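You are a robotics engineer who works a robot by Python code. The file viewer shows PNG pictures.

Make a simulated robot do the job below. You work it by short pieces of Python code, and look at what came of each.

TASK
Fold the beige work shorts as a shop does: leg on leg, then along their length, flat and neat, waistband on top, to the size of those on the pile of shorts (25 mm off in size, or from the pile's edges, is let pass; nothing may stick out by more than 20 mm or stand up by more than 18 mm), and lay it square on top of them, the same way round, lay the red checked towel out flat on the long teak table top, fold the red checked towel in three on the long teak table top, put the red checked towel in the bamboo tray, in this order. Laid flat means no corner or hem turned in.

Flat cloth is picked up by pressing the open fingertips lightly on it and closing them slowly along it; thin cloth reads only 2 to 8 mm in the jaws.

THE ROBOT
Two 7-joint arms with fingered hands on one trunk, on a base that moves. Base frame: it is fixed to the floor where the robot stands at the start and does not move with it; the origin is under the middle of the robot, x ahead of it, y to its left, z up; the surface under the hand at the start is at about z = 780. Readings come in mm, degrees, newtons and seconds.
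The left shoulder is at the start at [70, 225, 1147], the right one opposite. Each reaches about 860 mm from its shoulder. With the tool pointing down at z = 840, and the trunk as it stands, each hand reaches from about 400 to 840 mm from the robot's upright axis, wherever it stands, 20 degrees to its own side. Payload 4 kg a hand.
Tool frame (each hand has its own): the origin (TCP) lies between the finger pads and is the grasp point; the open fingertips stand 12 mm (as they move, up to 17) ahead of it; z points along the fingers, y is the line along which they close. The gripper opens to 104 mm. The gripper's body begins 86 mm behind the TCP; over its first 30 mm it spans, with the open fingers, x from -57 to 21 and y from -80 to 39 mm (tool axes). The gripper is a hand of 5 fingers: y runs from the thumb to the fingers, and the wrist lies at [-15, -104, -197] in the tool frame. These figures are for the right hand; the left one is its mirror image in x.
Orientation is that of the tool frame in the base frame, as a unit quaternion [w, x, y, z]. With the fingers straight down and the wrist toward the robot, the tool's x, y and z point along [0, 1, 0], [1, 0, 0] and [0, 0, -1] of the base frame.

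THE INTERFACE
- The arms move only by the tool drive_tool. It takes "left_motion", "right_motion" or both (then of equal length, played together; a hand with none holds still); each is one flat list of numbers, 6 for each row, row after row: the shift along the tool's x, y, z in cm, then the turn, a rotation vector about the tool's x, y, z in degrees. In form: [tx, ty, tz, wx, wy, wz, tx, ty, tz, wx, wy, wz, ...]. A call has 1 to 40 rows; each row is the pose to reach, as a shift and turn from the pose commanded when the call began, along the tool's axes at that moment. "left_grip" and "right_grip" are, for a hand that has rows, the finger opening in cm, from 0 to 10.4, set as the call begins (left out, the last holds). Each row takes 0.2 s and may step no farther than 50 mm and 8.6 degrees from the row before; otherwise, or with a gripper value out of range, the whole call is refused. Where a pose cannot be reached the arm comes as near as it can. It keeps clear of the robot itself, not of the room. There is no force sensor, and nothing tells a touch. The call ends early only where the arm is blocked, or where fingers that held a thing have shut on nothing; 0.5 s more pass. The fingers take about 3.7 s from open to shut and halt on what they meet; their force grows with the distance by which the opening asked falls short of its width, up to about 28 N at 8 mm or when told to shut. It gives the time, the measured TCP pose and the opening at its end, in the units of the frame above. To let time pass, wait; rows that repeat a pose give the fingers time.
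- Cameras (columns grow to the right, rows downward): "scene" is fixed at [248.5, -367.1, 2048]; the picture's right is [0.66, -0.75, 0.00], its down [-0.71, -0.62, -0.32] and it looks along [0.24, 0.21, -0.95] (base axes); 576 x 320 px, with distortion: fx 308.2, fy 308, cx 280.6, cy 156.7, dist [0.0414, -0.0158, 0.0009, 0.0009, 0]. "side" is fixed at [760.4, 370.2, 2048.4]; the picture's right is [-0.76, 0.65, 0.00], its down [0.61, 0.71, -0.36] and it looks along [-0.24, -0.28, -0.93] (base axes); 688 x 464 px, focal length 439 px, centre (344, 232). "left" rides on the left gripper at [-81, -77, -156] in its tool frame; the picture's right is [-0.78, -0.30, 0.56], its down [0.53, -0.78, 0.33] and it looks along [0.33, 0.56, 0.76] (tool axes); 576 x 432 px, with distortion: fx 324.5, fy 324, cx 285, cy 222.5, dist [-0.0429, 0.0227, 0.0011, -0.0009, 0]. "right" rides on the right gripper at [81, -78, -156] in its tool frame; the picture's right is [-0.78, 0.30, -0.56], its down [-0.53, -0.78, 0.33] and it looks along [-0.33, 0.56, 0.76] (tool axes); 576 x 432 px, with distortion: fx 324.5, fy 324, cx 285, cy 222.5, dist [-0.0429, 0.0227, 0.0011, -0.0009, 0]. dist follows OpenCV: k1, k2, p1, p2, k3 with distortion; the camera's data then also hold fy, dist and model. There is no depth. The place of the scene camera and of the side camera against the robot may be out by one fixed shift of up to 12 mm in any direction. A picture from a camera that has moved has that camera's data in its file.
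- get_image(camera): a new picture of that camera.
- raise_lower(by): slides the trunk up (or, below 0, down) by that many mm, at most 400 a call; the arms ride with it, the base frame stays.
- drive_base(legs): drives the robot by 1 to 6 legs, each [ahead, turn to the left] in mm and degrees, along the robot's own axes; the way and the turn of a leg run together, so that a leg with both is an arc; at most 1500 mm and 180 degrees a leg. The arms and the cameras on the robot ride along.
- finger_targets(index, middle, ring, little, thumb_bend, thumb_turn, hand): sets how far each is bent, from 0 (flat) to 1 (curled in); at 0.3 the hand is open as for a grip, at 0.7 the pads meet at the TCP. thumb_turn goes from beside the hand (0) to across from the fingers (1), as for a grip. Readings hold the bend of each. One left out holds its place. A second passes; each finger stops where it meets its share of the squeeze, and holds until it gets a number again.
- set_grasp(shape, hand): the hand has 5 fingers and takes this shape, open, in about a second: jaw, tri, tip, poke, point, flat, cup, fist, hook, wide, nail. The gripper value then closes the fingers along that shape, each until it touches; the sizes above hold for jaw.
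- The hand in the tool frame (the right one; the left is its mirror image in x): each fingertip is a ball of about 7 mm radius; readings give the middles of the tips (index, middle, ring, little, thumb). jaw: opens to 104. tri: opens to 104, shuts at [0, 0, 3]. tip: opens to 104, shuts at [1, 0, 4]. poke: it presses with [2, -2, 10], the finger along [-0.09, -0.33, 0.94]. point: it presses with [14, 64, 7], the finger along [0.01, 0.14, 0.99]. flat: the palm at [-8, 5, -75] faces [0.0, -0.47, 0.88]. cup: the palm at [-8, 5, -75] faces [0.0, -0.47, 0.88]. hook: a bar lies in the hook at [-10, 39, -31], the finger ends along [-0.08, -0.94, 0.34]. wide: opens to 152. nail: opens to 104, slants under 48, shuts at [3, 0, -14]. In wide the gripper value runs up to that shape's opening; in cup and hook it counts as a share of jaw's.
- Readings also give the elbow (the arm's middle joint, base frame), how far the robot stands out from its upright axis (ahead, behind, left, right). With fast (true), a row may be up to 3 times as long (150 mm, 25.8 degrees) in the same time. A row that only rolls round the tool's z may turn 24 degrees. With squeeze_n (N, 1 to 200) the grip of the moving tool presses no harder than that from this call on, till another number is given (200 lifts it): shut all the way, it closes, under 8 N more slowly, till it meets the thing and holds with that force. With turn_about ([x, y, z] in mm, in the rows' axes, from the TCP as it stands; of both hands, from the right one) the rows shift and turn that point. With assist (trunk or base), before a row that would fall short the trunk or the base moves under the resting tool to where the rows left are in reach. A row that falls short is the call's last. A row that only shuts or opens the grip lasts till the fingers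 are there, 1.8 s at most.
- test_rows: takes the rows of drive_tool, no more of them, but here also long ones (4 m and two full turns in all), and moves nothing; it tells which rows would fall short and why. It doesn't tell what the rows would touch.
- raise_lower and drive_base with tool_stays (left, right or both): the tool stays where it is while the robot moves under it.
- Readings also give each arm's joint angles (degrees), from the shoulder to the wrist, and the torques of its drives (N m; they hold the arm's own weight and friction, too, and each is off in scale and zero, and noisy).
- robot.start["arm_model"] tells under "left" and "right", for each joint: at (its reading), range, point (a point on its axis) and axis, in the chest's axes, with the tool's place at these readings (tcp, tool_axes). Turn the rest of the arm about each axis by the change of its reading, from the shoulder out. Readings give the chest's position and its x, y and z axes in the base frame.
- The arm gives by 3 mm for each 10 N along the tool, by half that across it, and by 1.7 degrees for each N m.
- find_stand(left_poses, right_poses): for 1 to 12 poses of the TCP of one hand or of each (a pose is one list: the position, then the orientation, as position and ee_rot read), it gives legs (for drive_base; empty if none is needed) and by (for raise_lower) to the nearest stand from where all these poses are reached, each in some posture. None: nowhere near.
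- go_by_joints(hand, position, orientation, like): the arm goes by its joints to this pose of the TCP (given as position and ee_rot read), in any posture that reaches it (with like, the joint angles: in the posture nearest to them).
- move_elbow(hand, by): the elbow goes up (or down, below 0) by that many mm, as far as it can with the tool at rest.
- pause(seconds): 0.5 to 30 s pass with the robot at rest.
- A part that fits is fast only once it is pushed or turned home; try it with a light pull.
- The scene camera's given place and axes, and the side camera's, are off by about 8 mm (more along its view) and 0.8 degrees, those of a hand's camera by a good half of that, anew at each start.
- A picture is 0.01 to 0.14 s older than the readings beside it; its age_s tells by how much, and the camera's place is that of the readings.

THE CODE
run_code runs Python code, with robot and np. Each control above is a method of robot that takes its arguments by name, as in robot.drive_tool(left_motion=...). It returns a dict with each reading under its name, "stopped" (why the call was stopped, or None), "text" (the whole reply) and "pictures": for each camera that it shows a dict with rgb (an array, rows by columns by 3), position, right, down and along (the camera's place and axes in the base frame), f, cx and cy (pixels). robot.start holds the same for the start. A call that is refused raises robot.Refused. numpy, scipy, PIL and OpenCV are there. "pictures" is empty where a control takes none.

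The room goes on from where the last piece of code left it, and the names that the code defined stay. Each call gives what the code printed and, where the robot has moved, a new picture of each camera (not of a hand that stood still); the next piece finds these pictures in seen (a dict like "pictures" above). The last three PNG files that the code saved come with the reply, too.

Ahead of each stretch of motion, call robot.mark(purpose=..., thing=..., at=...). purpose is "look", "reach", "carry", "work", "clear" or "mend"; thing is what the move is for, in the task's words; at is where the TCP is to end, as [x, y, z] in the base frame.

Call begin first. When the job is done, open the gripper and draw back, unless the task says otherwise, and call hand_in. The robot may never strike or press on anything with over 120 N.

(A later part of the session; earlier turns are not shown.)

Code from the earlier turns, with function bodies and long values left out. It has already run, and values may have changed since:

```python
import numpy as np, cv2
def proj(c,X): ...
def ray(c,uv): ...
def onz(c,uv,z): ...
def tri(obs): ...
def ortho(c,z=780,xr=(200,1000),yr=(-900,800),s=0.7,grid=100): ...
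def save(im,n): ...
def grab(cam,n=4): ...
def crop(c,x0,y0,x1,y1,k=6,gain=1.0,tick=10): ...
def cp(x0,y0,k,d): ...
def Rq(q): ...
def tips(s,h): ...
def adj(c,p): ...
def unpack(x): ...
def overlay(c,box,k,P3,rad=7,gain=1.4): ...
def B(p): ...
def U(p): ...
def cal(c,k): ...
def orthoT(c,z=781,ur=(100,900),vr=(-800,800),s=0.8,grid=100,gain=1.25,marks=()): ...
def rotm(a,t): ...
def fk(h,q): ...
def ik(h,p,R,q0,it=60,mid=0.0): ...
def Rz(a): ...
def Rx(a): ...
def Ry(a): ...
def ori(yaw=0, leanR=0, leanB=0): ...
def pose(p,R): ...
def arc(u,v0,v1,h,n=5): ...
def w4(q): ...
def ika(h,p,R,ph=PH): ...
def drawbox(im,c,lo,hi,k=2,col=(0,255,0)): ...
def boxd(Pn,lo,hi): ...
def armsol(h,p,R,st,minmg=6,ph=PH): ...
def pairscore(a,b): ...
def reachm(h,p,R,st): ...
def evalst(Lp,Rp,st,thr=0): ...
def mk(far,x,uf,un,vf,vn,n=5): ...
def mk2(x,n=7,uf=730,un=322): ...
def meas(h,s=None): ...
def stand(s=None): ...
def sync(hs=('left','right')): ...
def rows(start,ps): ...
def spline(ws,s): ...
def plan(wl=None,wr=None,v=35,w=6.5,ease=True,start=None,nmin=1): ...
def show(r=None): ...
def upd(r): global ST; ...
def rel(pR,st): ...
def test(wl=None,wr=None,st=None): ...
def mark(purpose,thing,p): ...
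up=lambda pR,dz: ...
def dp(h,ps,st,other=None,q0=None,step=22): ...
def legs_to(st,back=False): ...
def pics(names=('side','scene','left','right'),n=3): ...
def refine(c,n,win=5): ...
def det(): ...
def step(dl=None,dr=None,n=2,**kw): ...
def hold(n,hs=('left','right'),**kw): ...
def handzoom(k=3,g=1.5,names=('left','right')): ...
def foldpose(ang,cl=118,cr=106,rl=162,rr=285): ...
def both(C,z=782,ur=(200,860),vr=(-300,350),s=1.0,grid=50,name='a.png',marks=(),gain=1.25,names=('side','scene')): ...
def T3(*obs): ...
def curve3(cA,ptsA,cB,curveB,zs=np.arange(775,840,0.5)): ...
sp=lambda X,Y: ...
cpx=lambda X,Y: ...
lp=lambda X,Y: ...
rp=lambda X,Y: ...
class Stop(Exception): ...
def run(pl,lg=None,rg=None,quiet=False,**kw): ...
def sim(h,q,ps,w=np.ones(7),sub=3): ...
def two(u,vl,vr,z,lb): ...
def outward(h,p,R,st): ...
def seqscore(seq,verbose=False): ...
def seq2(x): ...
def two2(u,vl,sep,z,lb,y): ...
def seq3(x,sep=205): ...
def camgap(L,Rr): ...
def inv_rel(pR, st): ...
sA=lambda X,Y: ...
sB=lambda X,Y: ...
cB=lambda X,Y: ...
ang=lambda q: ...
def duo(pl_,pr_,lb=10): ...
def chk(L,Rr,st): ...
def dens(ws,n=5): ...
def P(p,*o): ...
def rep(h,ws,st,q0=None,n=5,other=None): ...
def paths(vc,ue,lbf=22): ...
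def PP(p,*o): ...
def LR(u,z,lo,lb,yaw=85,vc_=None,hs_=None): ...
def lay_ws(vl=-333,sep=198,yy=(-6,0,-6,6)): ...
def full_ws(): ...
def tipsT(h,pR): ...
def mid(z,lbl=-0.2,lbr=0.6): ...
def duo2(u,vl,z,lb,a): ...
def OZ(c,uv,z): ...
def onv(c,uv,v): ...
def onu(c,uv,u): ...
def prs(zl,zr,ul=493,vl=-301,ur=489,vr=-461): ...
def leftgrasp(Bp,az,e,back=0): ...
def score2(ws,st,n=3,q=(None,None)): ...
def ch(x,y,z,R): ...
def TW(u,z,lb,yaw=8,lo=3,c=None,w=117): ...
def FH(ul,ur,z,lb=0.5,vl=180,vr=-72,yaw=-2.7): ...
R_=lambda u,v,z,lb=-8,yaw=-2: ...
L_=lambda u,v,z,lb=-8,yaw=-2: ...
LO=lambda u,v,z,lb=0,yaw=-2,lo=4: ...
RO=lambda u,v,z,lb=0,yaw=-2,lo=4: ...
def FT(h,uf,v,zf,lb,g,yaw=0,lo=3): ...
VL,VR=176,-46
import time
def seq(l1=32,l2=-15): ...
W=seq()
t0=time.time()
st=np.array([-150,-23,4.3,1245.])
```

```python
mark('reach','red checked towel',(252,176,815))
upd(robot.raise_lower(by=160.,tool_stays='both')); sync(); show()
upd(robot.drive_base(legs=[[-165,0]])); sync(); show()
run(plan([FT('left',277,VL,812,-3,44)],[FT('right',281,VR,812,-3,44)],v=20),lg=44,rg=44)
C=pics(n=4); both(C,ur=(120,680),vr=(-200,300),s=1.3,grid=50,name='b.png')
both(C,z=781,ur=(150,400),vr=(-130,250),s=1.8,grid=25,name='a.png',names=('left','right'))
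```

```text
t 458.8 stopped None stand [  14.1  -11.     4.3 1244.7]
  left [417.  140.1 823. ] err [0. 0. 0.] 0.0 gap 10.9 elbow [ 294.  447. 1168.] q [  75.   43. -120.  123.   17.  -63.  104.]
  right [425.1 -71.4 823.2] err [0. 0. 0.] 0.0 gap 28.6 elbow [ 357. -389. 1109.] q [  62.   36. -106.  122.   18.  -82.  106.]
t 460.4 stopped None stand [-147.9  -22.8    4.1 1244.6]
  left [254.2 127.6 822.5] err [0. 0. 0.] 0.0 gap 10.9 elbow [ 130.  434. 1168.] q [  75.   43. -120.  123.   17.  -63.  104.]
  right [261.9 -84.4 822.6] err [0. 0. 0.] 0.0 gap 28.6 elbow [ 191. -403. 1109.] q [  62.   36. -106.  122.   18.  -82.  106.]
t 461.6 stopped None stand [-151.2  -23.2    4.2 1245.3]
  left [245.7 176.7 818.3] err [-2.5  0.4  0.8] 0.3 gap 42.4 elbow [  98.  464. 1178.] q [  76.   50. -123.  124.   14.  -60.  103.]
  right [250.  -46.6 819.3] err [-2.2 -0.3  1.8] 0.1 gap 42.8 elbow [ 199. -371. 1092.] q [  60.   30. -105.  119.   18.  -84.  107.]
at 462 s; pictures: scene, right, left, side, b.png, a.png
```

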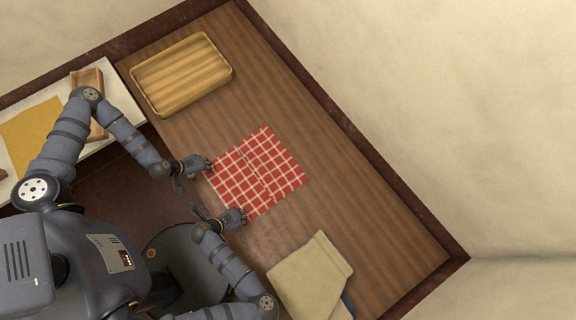

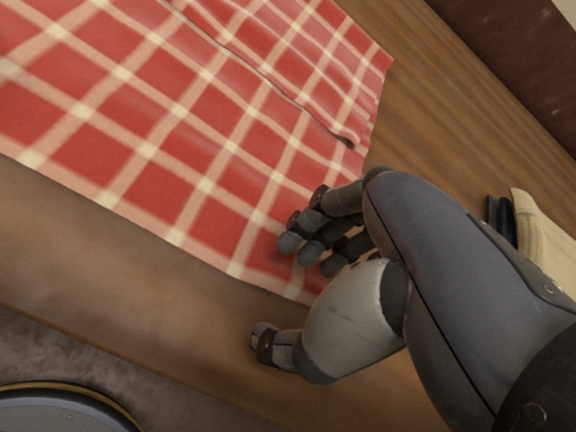

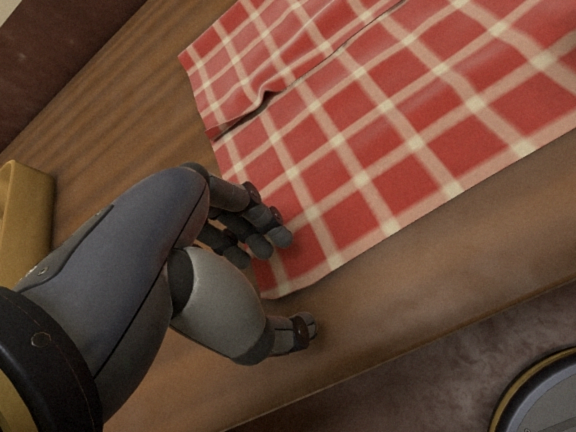

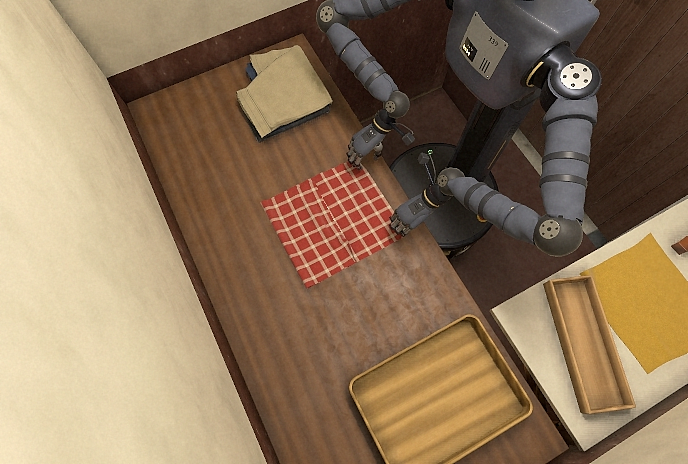

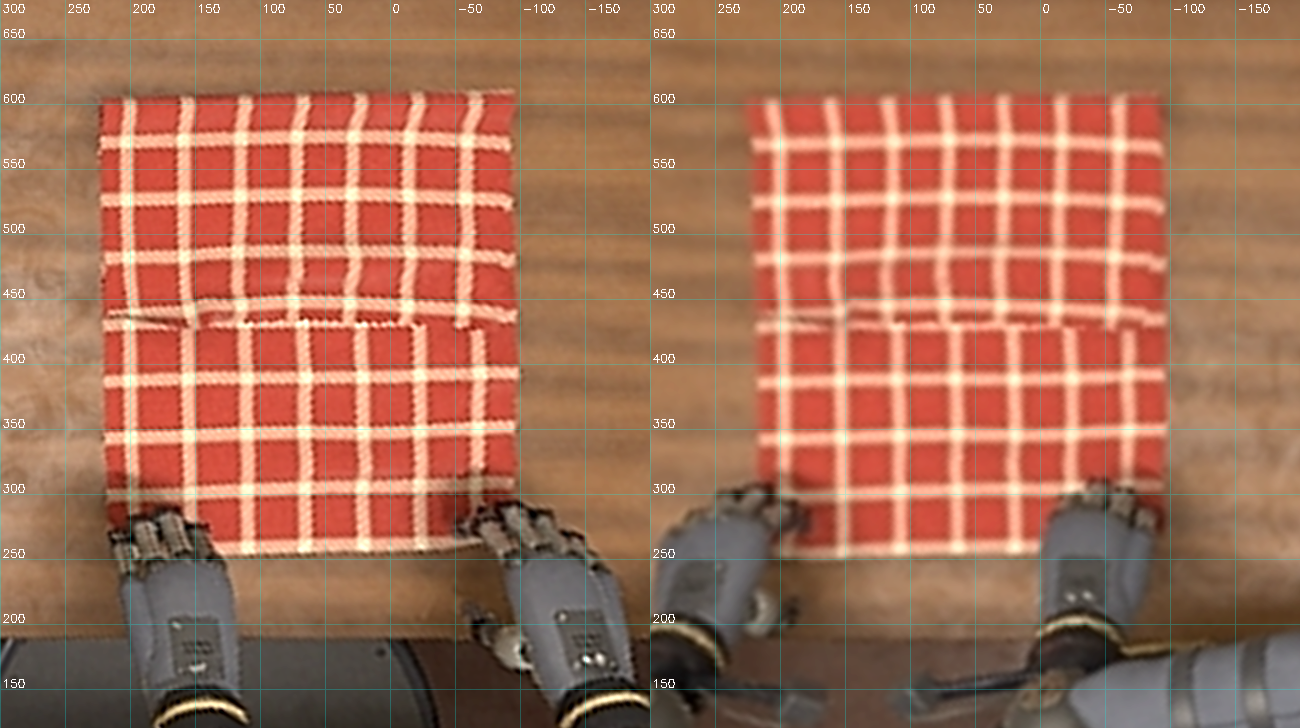

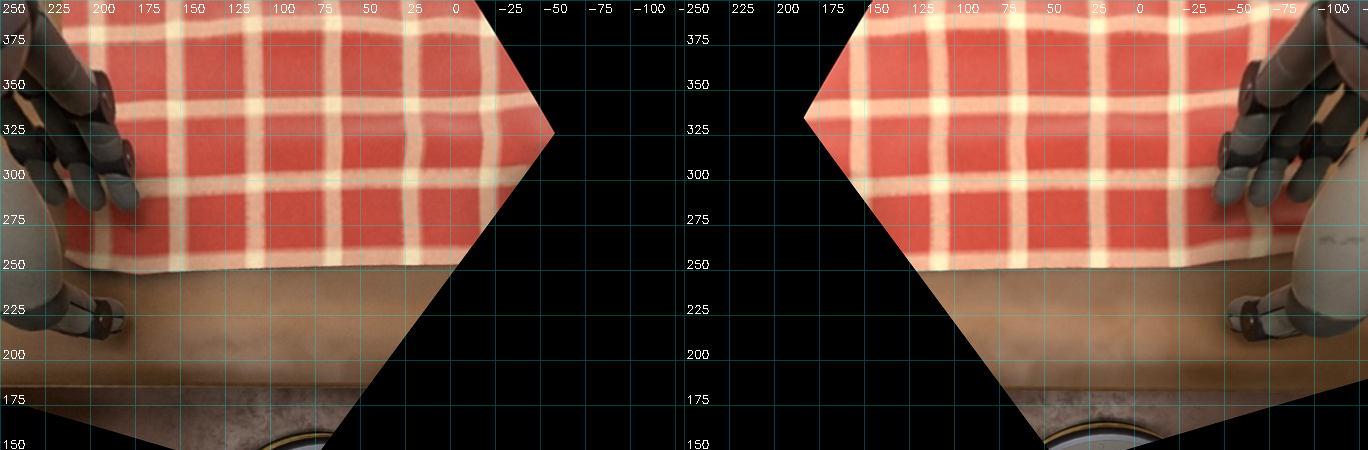

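```python
sync()
mark('work','red checked towel',(165,176,777))
run(plan([FT('left',273,VL,786.7,-4,43)],[FT('right',279,VR,786.7,-4,43)],v=12))
det(); print(tipsT('left',meas('left'))[[0,1,2,4]],tipsT('right',meas('right'))[[0,1,2,4]])
```

```text
t 462.8 stopped None stand [-152.1  -23.5    4.2 1245.1]
  left [245.  175.4 794.6] err [ 0.2 -0.9  1.9] 0.3 gap 42.6 elbow [ 103.  457. 1165.] q [  73.   48. -123.  120.   13.  -58.  104.]
  right [252.3 -46.3 794. ] err [1.5 0.  1.3] 0.2 gap 43.0 elbow [ 196. -367. 1085.] q [  59.   29. -107.  115.   17.  -81.  108.]
   left [[-5.4, 29.1, 4.4], [11.3, 28.9, 4.1], [26.4, 29.4, -0.3], [0.2, -30.1, 3.4]] [9.26, 0.63, 6.89, 3.39, -0.41, -0.1, 0.03]
   right [[5.5, 29.0, 3.0], [-11.4, 27.8, 3.2], [-28.0, 28.4, -0.1], [0.3, -29.6, 2.3]] [7.92, 0.8, 4.23, 4.71, 0.13, 0.39, -0.05]
[[273.8 169.7 788.5]
 [273.6 186.4 788. ]
 [274.4 201.6 791.6]
 [214.8 175.5 793.3]] [[281.1 -40.5 789.4]
 [279.9 -57.4 788.4]
 [280.7 -74.1 790.8]
 [222.6 -46.  793.7]]
at 463 s; pictures: scene, right, left, side
```

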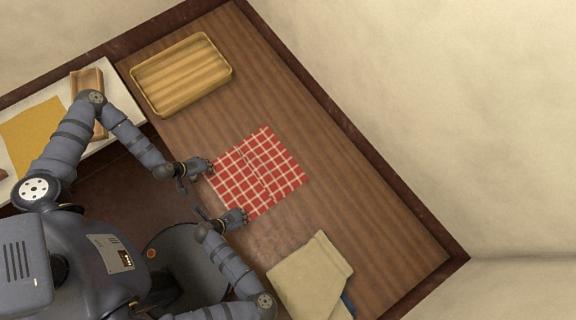

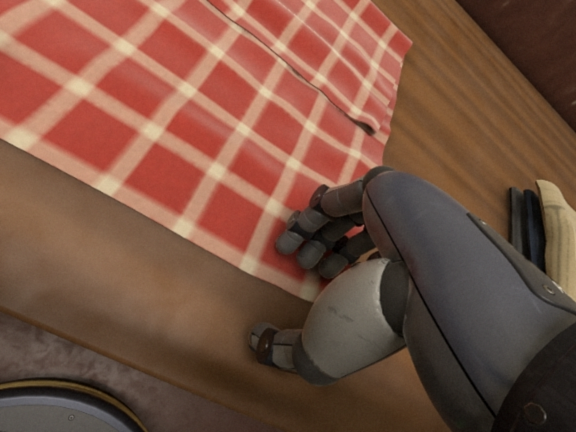

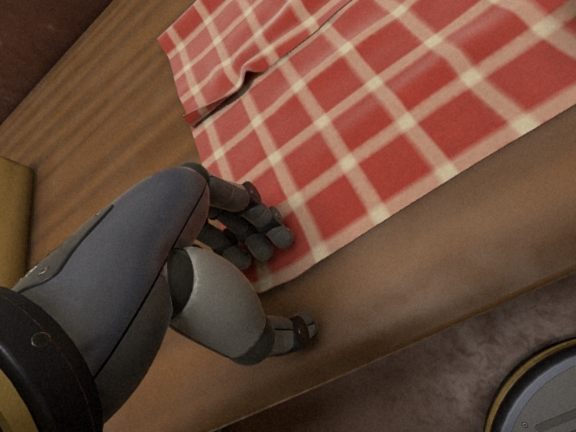

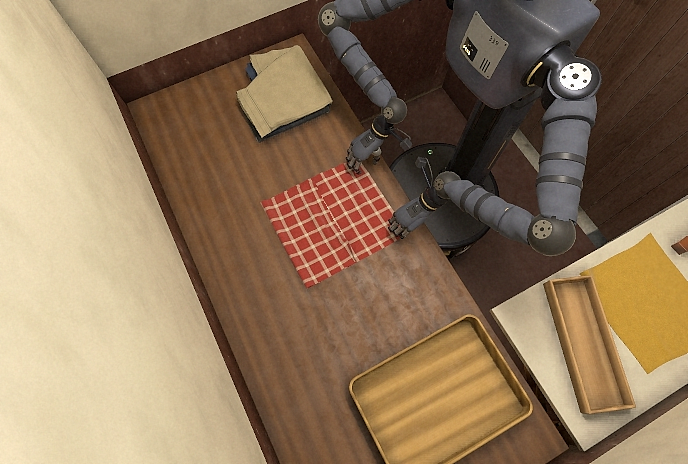

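```python
fr=np.array([0.08,0.22,0.38,0.52,0.63,0.73,0.82,0.9,0.96,1.0]); lbs=[-4,-4,-4,0,6.5,13.5,20.5,27,32.5,36]
Lw=[FT('left',273+(189-273)*f,VL,786.7,lb,43) for f,lb in zip(fr,lbs)]
Rw=[FT('right',279+(189-279)*f,VR,786.7,lb,43) for f,lb in zip(fr,lbs)]
for l in Lw: print((l[0]+l[1]@np.array([0,-29,3])).round(0),end=' ')
print(score2(list(zip(Lw,Rw)),stand(),n=1))
t=test(Lw,Rw); assert 'short' not in t
run({'left':Lw,'right':Rw})
det(); print(tipsT('left',meas('left'))[[0,1,2,4]],tipsT('right',meas('right'))[[0,1,2,4]])
C=handzoom(g=1.5); C=pics(); both(C,ur=(120,620),vr=(-200,300),s=1.3,grid=50,name='b.png')
```

```text
[209. 176. 792.] [197. 176. 792.] [184. 176. 792.] [172. 176. 788.] [163. 176. 781.] [156. 175. 774.] [150. 175. 768.] [146. 175. 762.] [143. 174. 757.] [142. 174. 754.] (-2, -2, 80)
every row is in reach
left fingertips at the last pose, as now bent (base frame): [[224.0, 121.0, 788.0], [228.0, 138.0, 787.0], [230.0, 154.0, 790.0], [227.0, 170.0, 800.0], [178.0, 136.0, 754.0]]
right fingertips at the last pose, as now bent (base frame): [[176.0, -82.0, 787.0], [170.0, -98.0, 786.0], [166.0, -115.0, 788.0], [157.0, -129.0, 798.0], [128.0, -75.0, 753.0]]
t 465.1 stopped None stand [-151.6  -23.1    4.2 1244.2]
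  left [163.5 174.3 774.4] err [-0.1 -1.   1.2] 0.3 gap 43.5 elbow [  15.  446. 1046.] q [  36.   47. -123.  115.  -59.  -91.  125.]
  right [164.2 -44.6 774.6] err [0.6 0.7 1.4] 0.7 gap 44.3 elbow [ 106. -320.  972.] q [  33.   19. -122.  106.  -45. -112.  118.]
   left [[-5.4, 29.1, 4.4], [11.3, 28.9, 4.1], [26.4, 29.4, -0.3], [0.2, -30.1, 3.4]] [4.52, 3.19, 3.88, 4.95, -0.53, -0.41, -0.02]
   right [[5.5, 29.0, 3.0], [-10.7, 29.2, 4.7], [-28.0, 28.4, -0.1], [0.3, -29.6, 2.3]] [4.03, -0.38, 1.76, 5.91, -0.09, 0.01, 0.06]
[[189.6 169.5 788.3]
 [189.3 186.2 787.6]
 [187.1 201.5 790.7]
 [141.2 173.5 753.9]] [[189.2 -40.  789.8]
 [190.4 -56.1 787.7]
 [186.9 -73.5 790.1]
 [141.8 -43.3 755.1]]
at 465 s; pictures: scene, right, left, side, h.png, b.png
```

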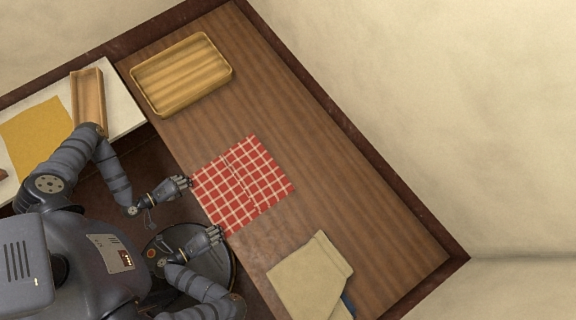

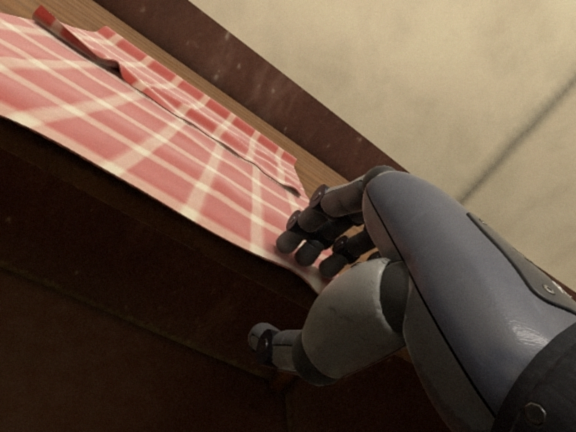

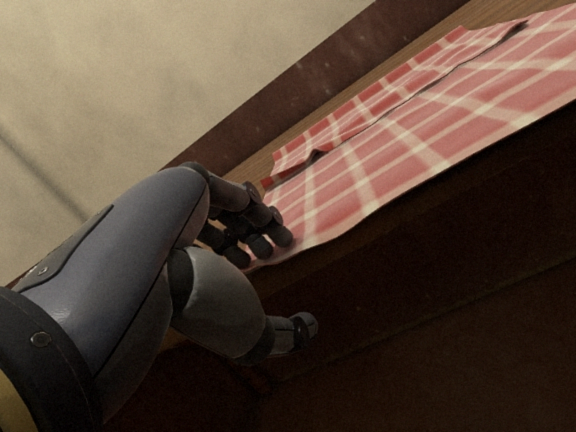

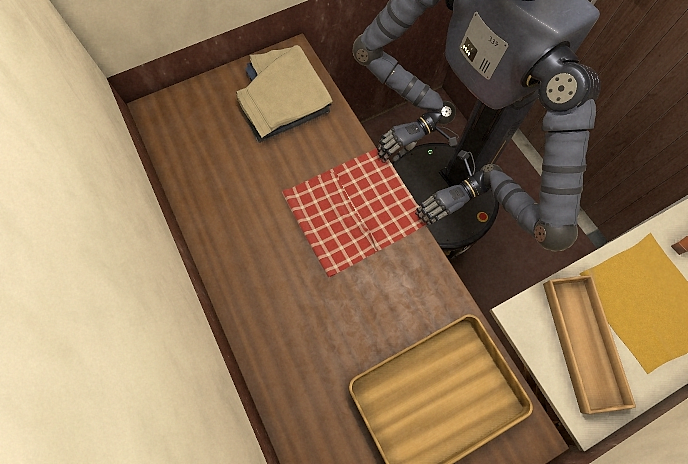

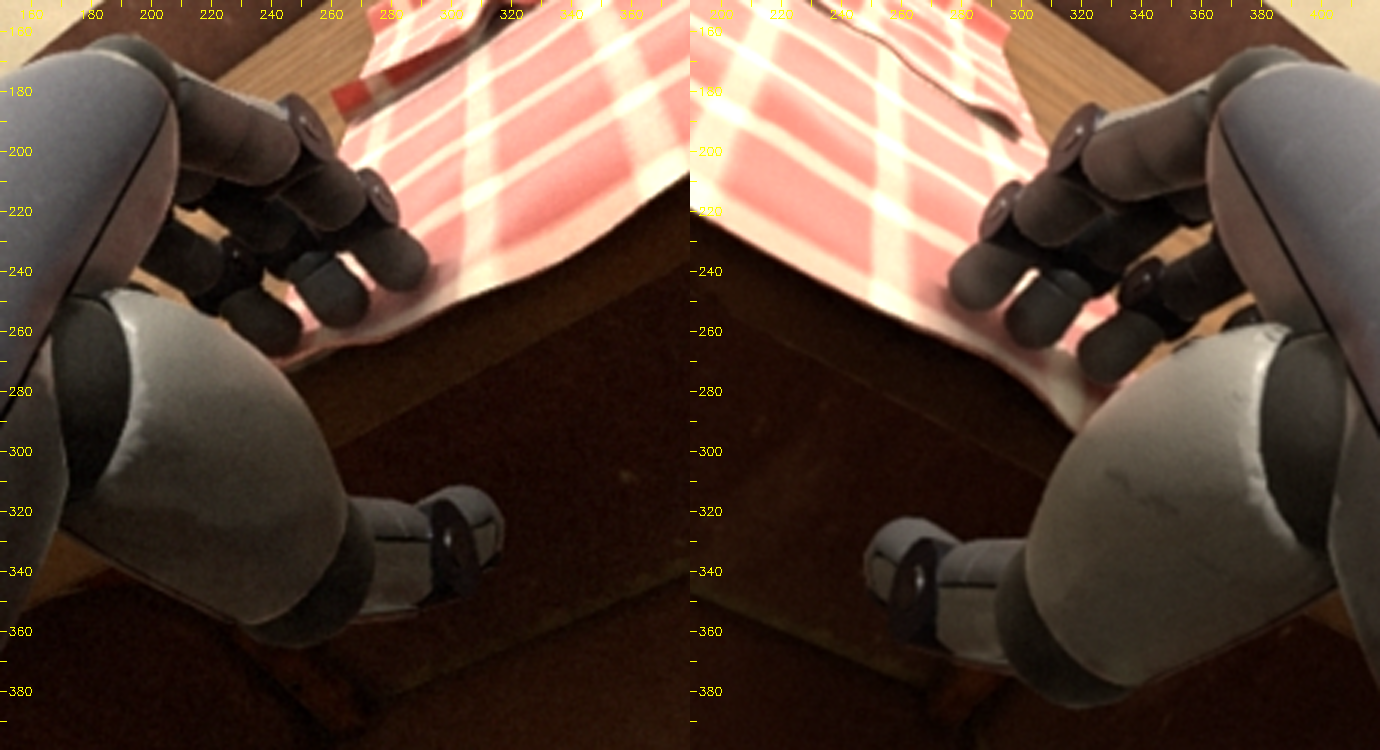

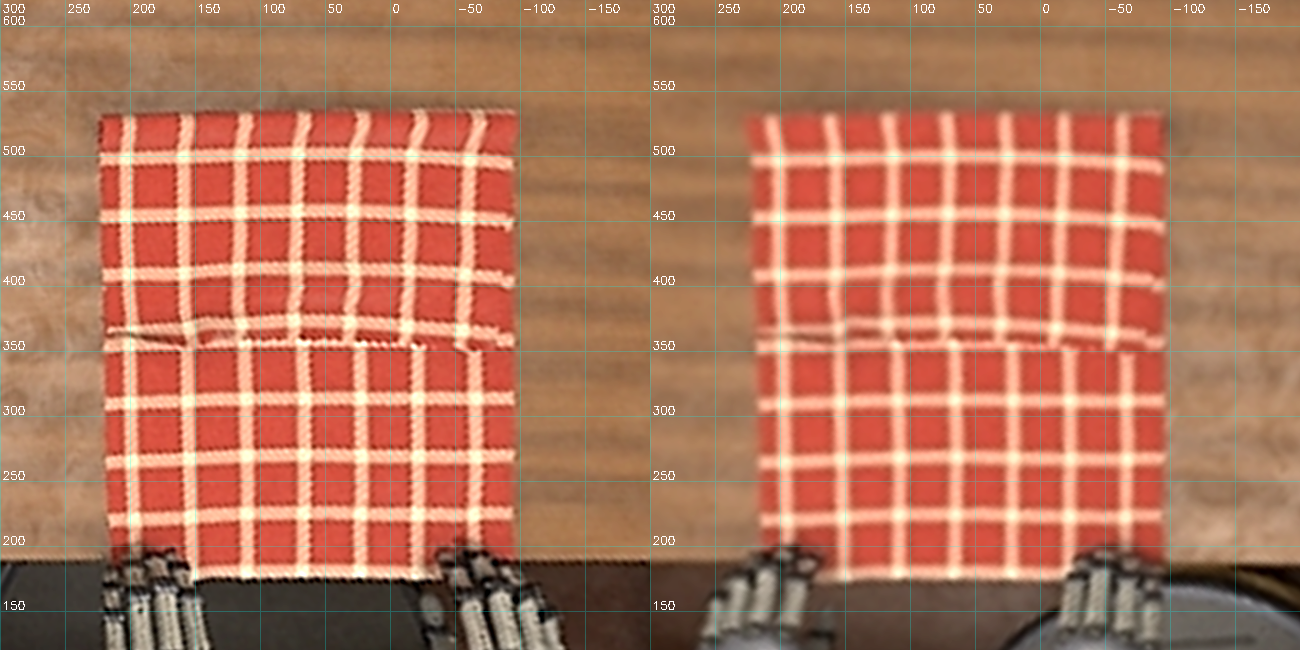

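```python
pts=[(190,791.5),(195.5,792),(197.5,788.5),(197.5,786.5),(194,786.5),(190.5,786.5),(188.5,786.6)]
run({'left':[FT('left',u,VL,z,36,43) for u,z in pts],'right':[FT('right',u,VR,z,36,43) for u,z in pts]})
C=pics(n=4); both(C,z=781,ur=(140,300),vr=(-130,250),s=1.8,grid=25,name='a.png',names=('left','right'))
save(np.hstack([crop(C['left'],210,190,380,360,4,1.3),crop(C['right'],200,190,370,360,4,1.3)]),'h.png')
both(C,ur=(120,620),vr=(-200,300),s=1.3,grid=50,name='b.png')
```

```text
t 467.0 stopped None stand [-151.7  -23.1    4.2 1244. ]
  left [163.2 175.  774.5] err [ 0.1 -0.3  1.4] 0.2 gap 43.0 elbow [  14.  447. 1046.] q [  36.   48. -123.  115.  -59.  -91.  125.]
  right [163.8 -45.8 773.4] err [ 0.7 -0.5  0.3] 0.3 gap 45.8 elbow [  62. -346.  957.] q [  24.   23. -111.  107.  -54. -105.  112.]
at 467 s; pictures: scene, side, a.png, h.png, b.png
```

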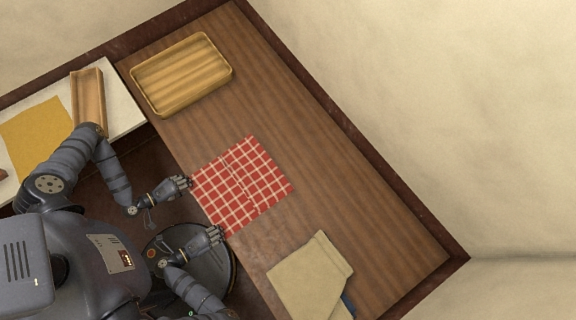

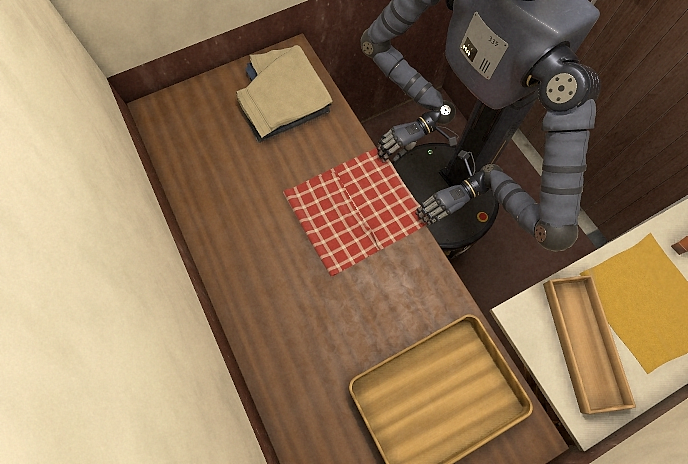

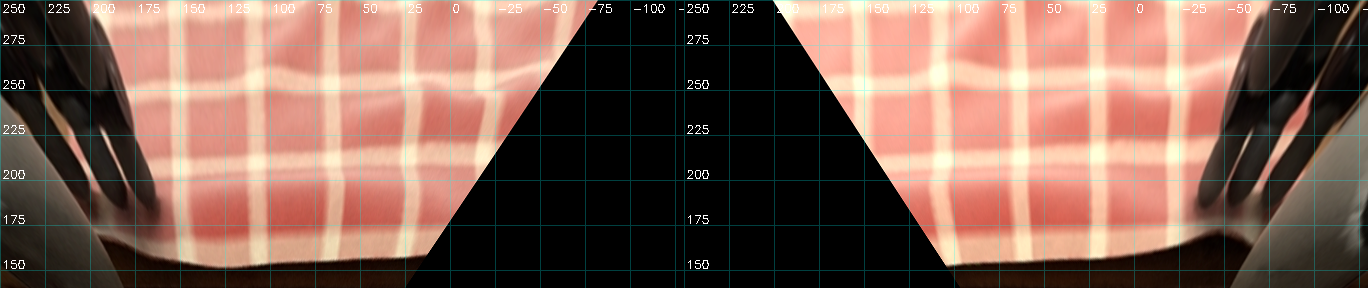

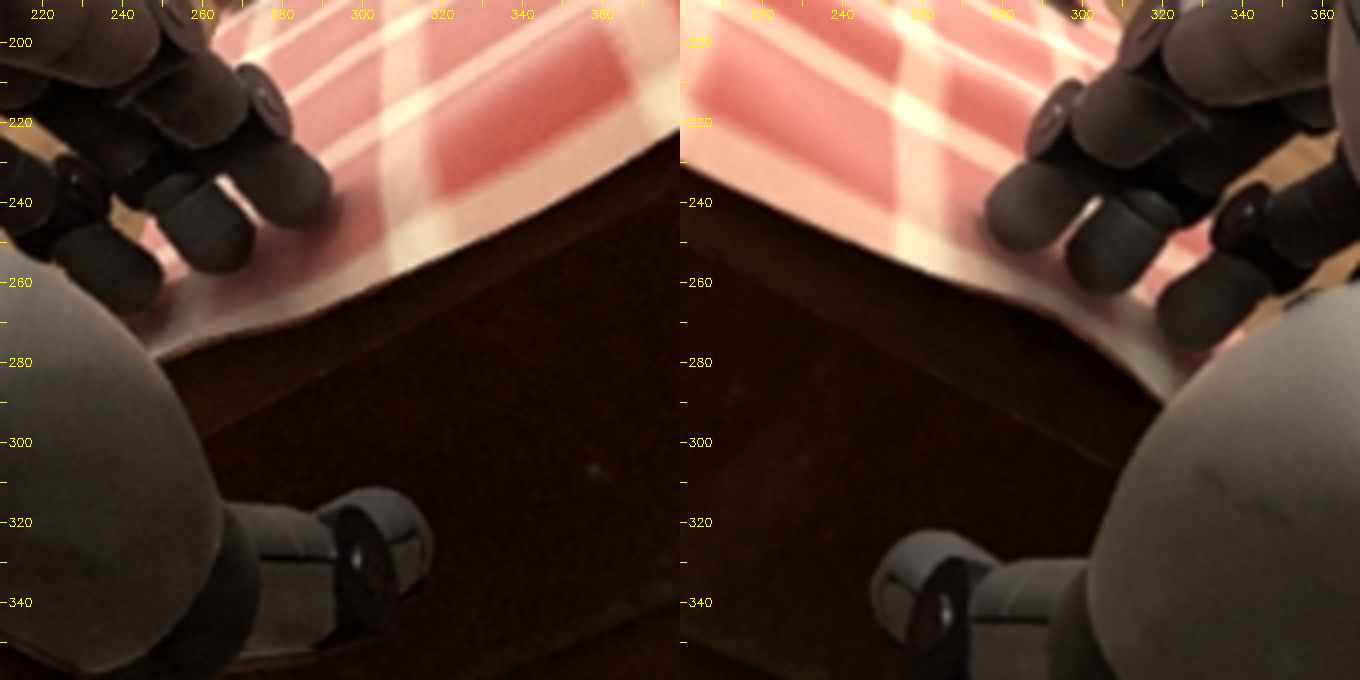

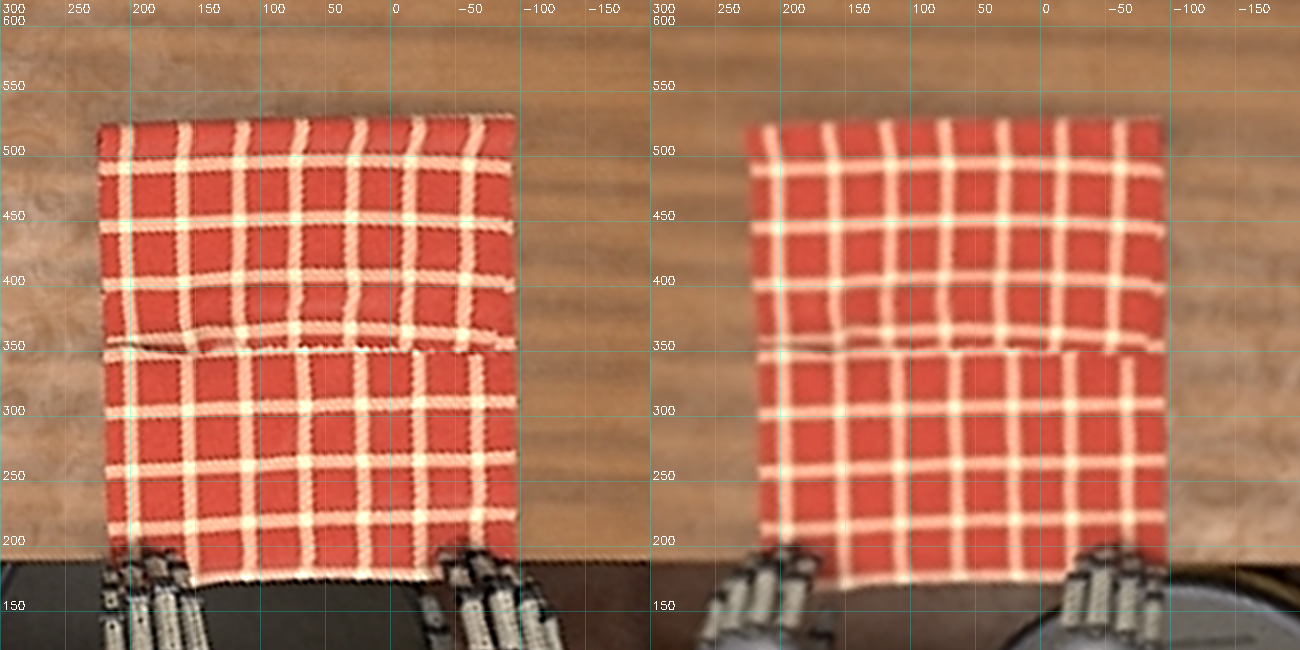

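```python
gs=[39,33.5,28,22.5,17,11.5,6,1,0,0]
run({'left':[FT('left',189,VL,787.2,36,g) for g in gs],'right':[FT('right',189.5,VR,787.2,36,g) for g in gs]},lg=0,rg=0)
det(); print(tipsT('left',meas('left'))[[0,1,2,4]],tipsT('right',meas('right'))[[0,1,2,4]])
C=pics(n=4); save(np.hstack([crop(C['left'],210,190,380,360,4,1.3),crop(C['right'],200,190,370,360,4,1.3)]),'h.png')
both(C,ur=(120,620),vr=(-200,300),s=1.3,grid=50,name='b.png')
```

```text
t 469.5 stopped None stand [-152.1  -23.4    4.2 1244.7]
  left [180.4 175.5 788.1] err [-0.6 -0.5  1.8] 0.4 gap 5.5 elbow [  20.  452. 1057.] q [  38.   49. -122.  117.  -57.  -89.  124.]
  right [181.6 -46.2 787.9] err [ 0.1 -0.2  1.6] 0.2 gap 6.1 elbow [  46. -361.  956.] q [  20.   26. -103.  109.  -56.  -99.  106.]
   left [[-6.1, 7.3, 5.2], [11.0, 27.2, 3.5], [28.0, 4.6, 1.5], [-0.2, -6.0, 4.4]] [4.94, 3.89, 4.61, 4.81, -0.66, -0.42, -0.05]
   right [[6.0, 4.0, 5.6], [-11.5, 29.2, 4.3], [-26.7, 8.5, 0.6], [-0.4, -8.5, 3.8]] [3.27, 1.56, 1.22, 5.99, 0.06, 0.24, -0.05]
[[189.3 169.4 788.5]
 [204.5 187.1 800.7]
 [185.  203.5 788.3]
 [178.1 175.  781. ]] [[188.1 -40.1 786.1]
 [207.7 -58.4 801. ]
 [188.7 -73.1 791. ]
 [177.  -46.1 779.8]]
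at 471 s; pictures: scene, right, left, side, h.png, b.png
```

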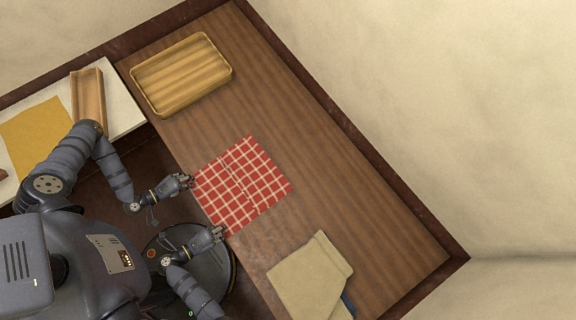

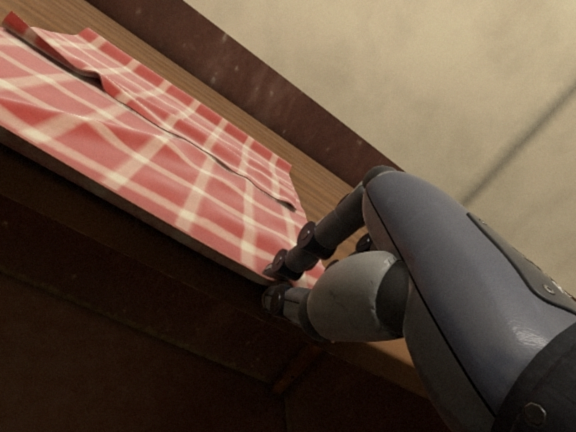

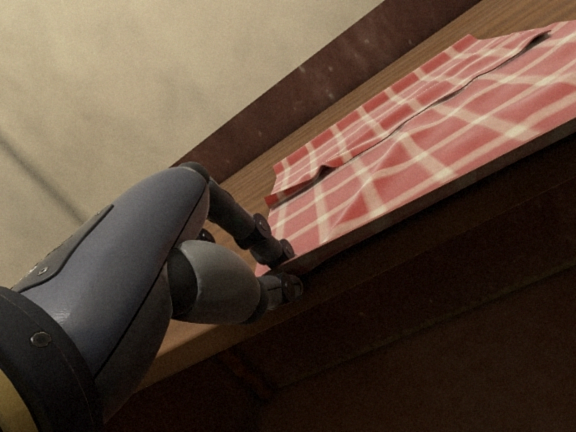

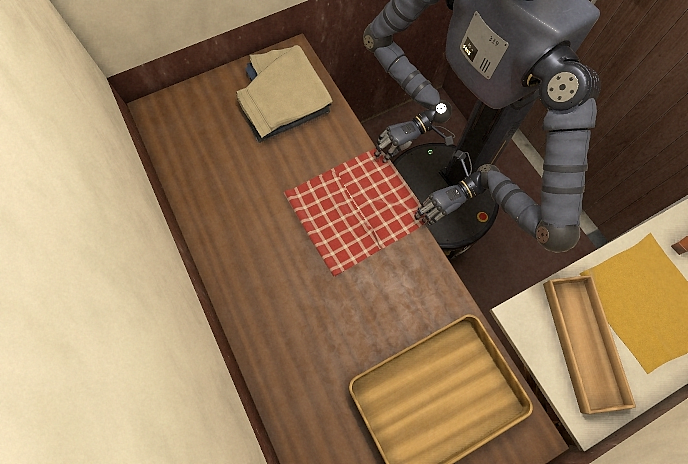

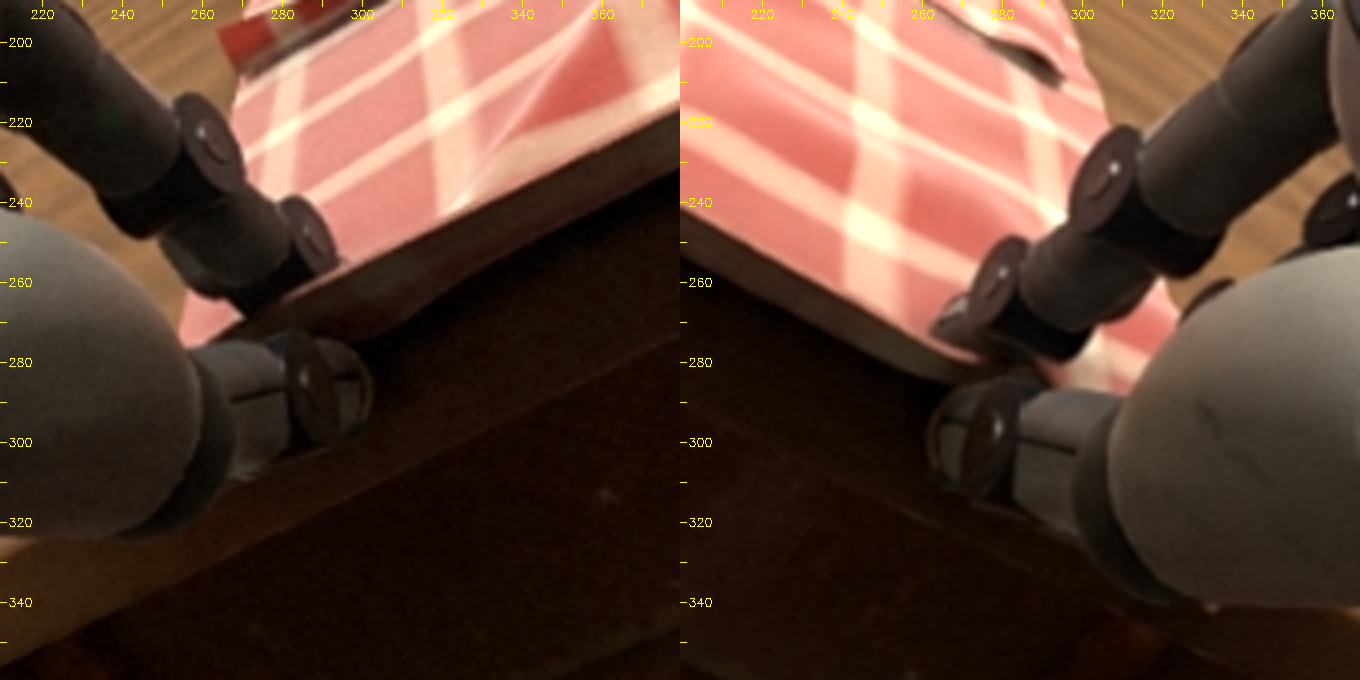

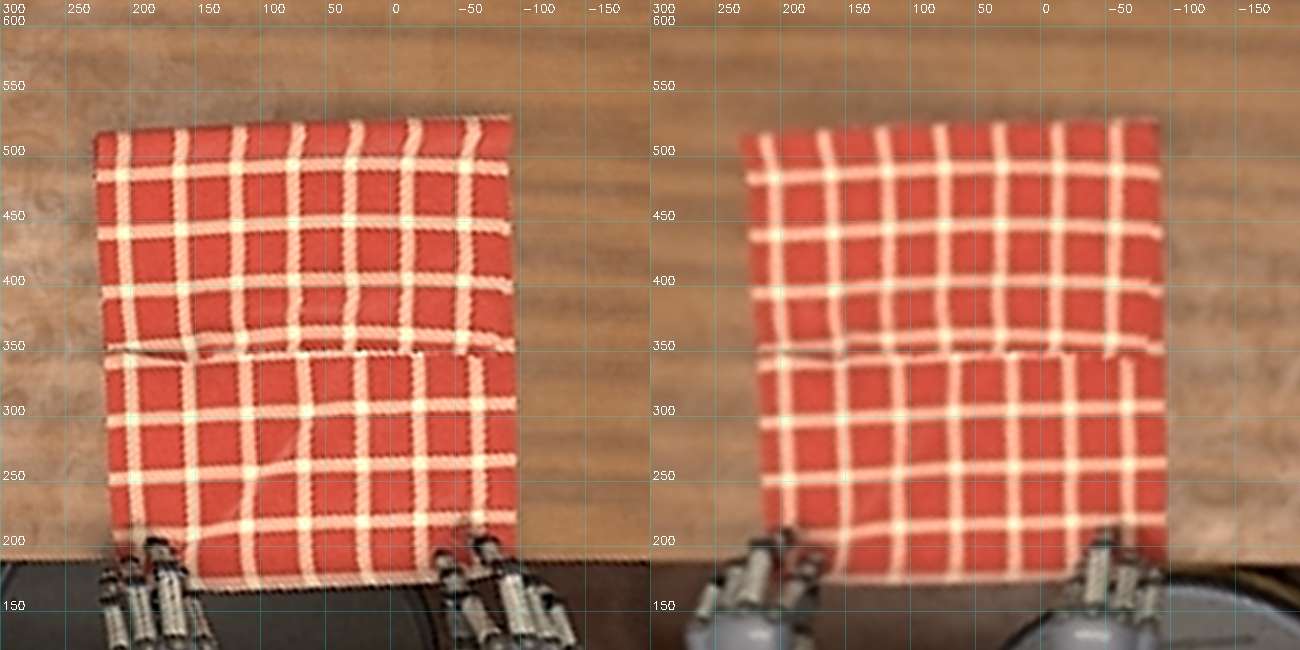

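```python
mark('work','red checked towel',(492,189,810))
run(plan([LO(188,176,803,33,0,3),LO(206,177,825,27,0.5,3)],[RO(189,-46,803,33,0,3),RO(209,-45,826,27,0.5,3)],v=18))
det()
C=pics(n=4); save(np.hstack([crop(C['left'],210,190,380,360,4,1.3),crop(C['right'],200,190,370,360,4,1.3)]),'h.png')
```

```text
t 471.9 stopped None stand [-151.2  -23.1    4.2 1244.3]
  left [206.3 176.2 825.8] err [ 0.3 -0.8  0.8] 0.0 gap 1.1 elbow [  30.  473. 1096.] q [  47.   54. -119.  128.  -41.  -81.  116.]
  right [209.  -44.4 825.8] err [ 0.   0.6 -0.2] 0.3 gap 2.9 elbow [  69. -375.  972.] q [ 25.  29. -96. 121. -42. -96.  97.]
   left [[-6.8, 5.6, 5.4], [9.4, 22.1, 3.5], [27.6, 7.1, 0.5], [2.0, -2.2, 2.9]] [6.43, 3.76, 5.28, 4.95, -1.12, -0.8, 0.08]
   right [[5.7, 6.6, 5.0], [-10.7, 24.5, 3.4], [-26.9, 9.1, 0.0], [-0.1, -4.5, 3.4]] [5.02, 0.7, 3.1, 7.32, -1.34, -0.15, 0.07]
at 474 s; pictures: scene, right, left, side, h.png
```

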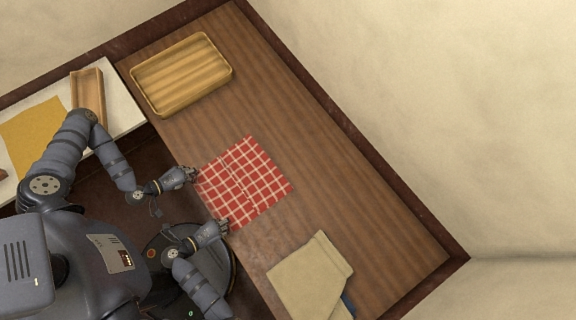

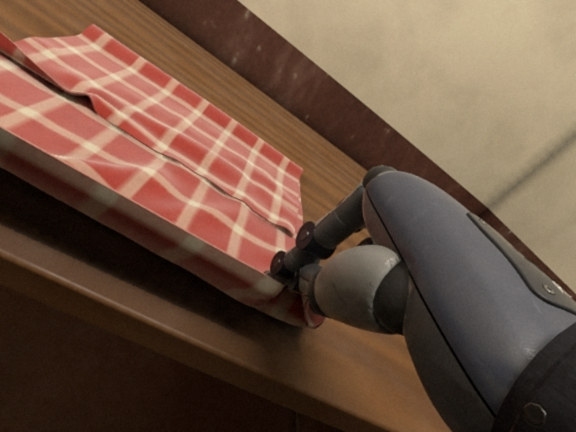

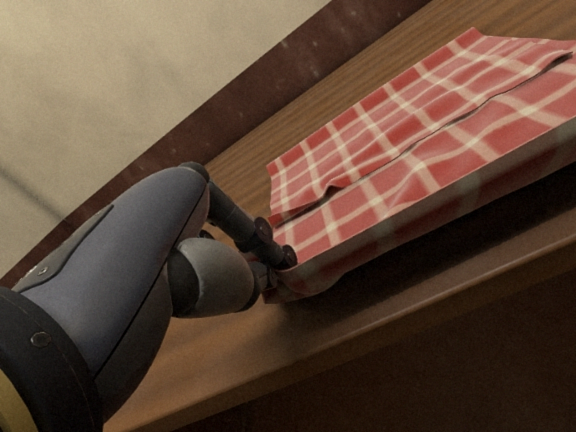

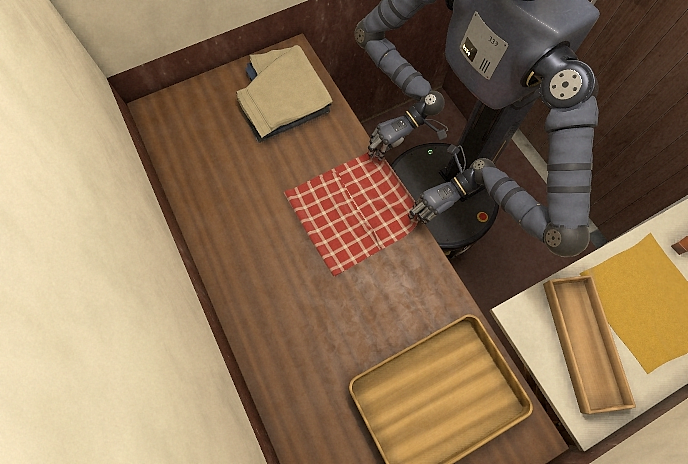

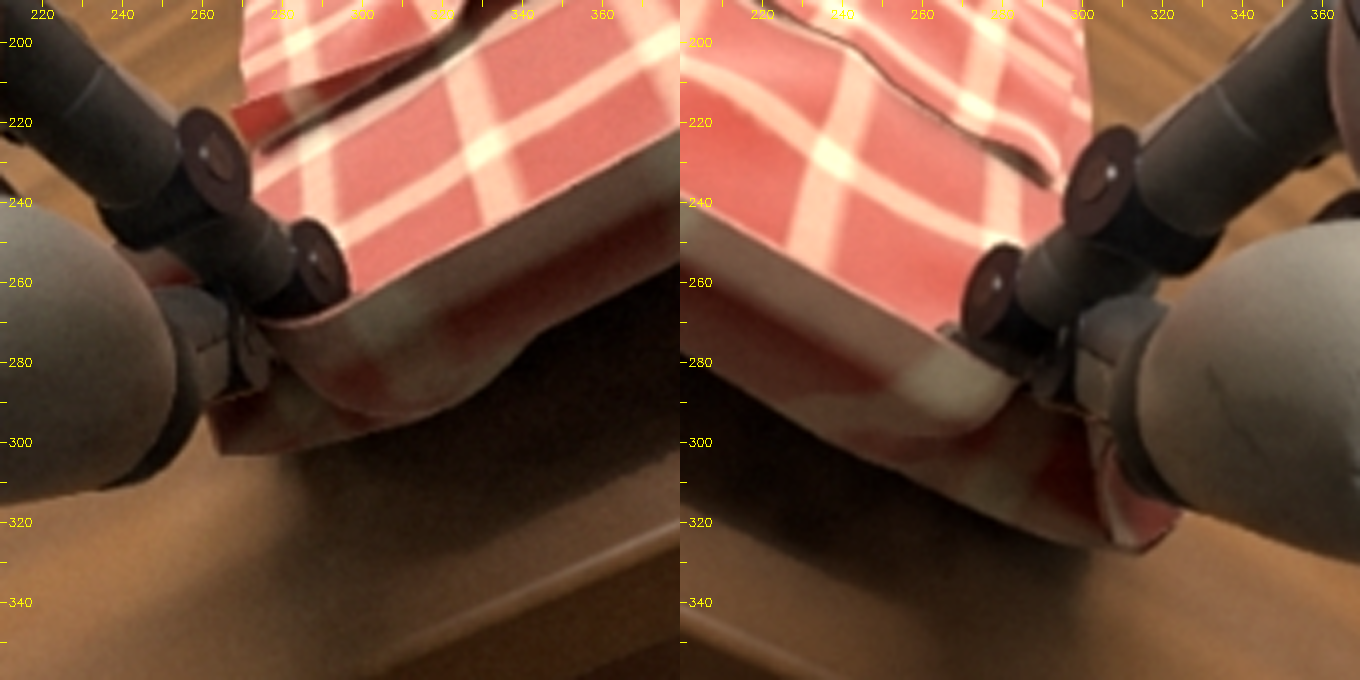

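```python
r=robot.get_image(camera='left'); print({k:r[k] for k in r if 'finger' in k or 'bend' in k or k=='time'})
C=pics(n=4); save(np.hstack([crop(C['left'],180,190,350,360,4,2.2),crop(C['right'],230,190,400,360,4,2.2)]),'h.png')
both(C,ur=(120,620),vr=(-200,300),s=1.3,grid=50,name='b.png')
```

```text
{}
at 474 s; pictures: h.png, b.png
```

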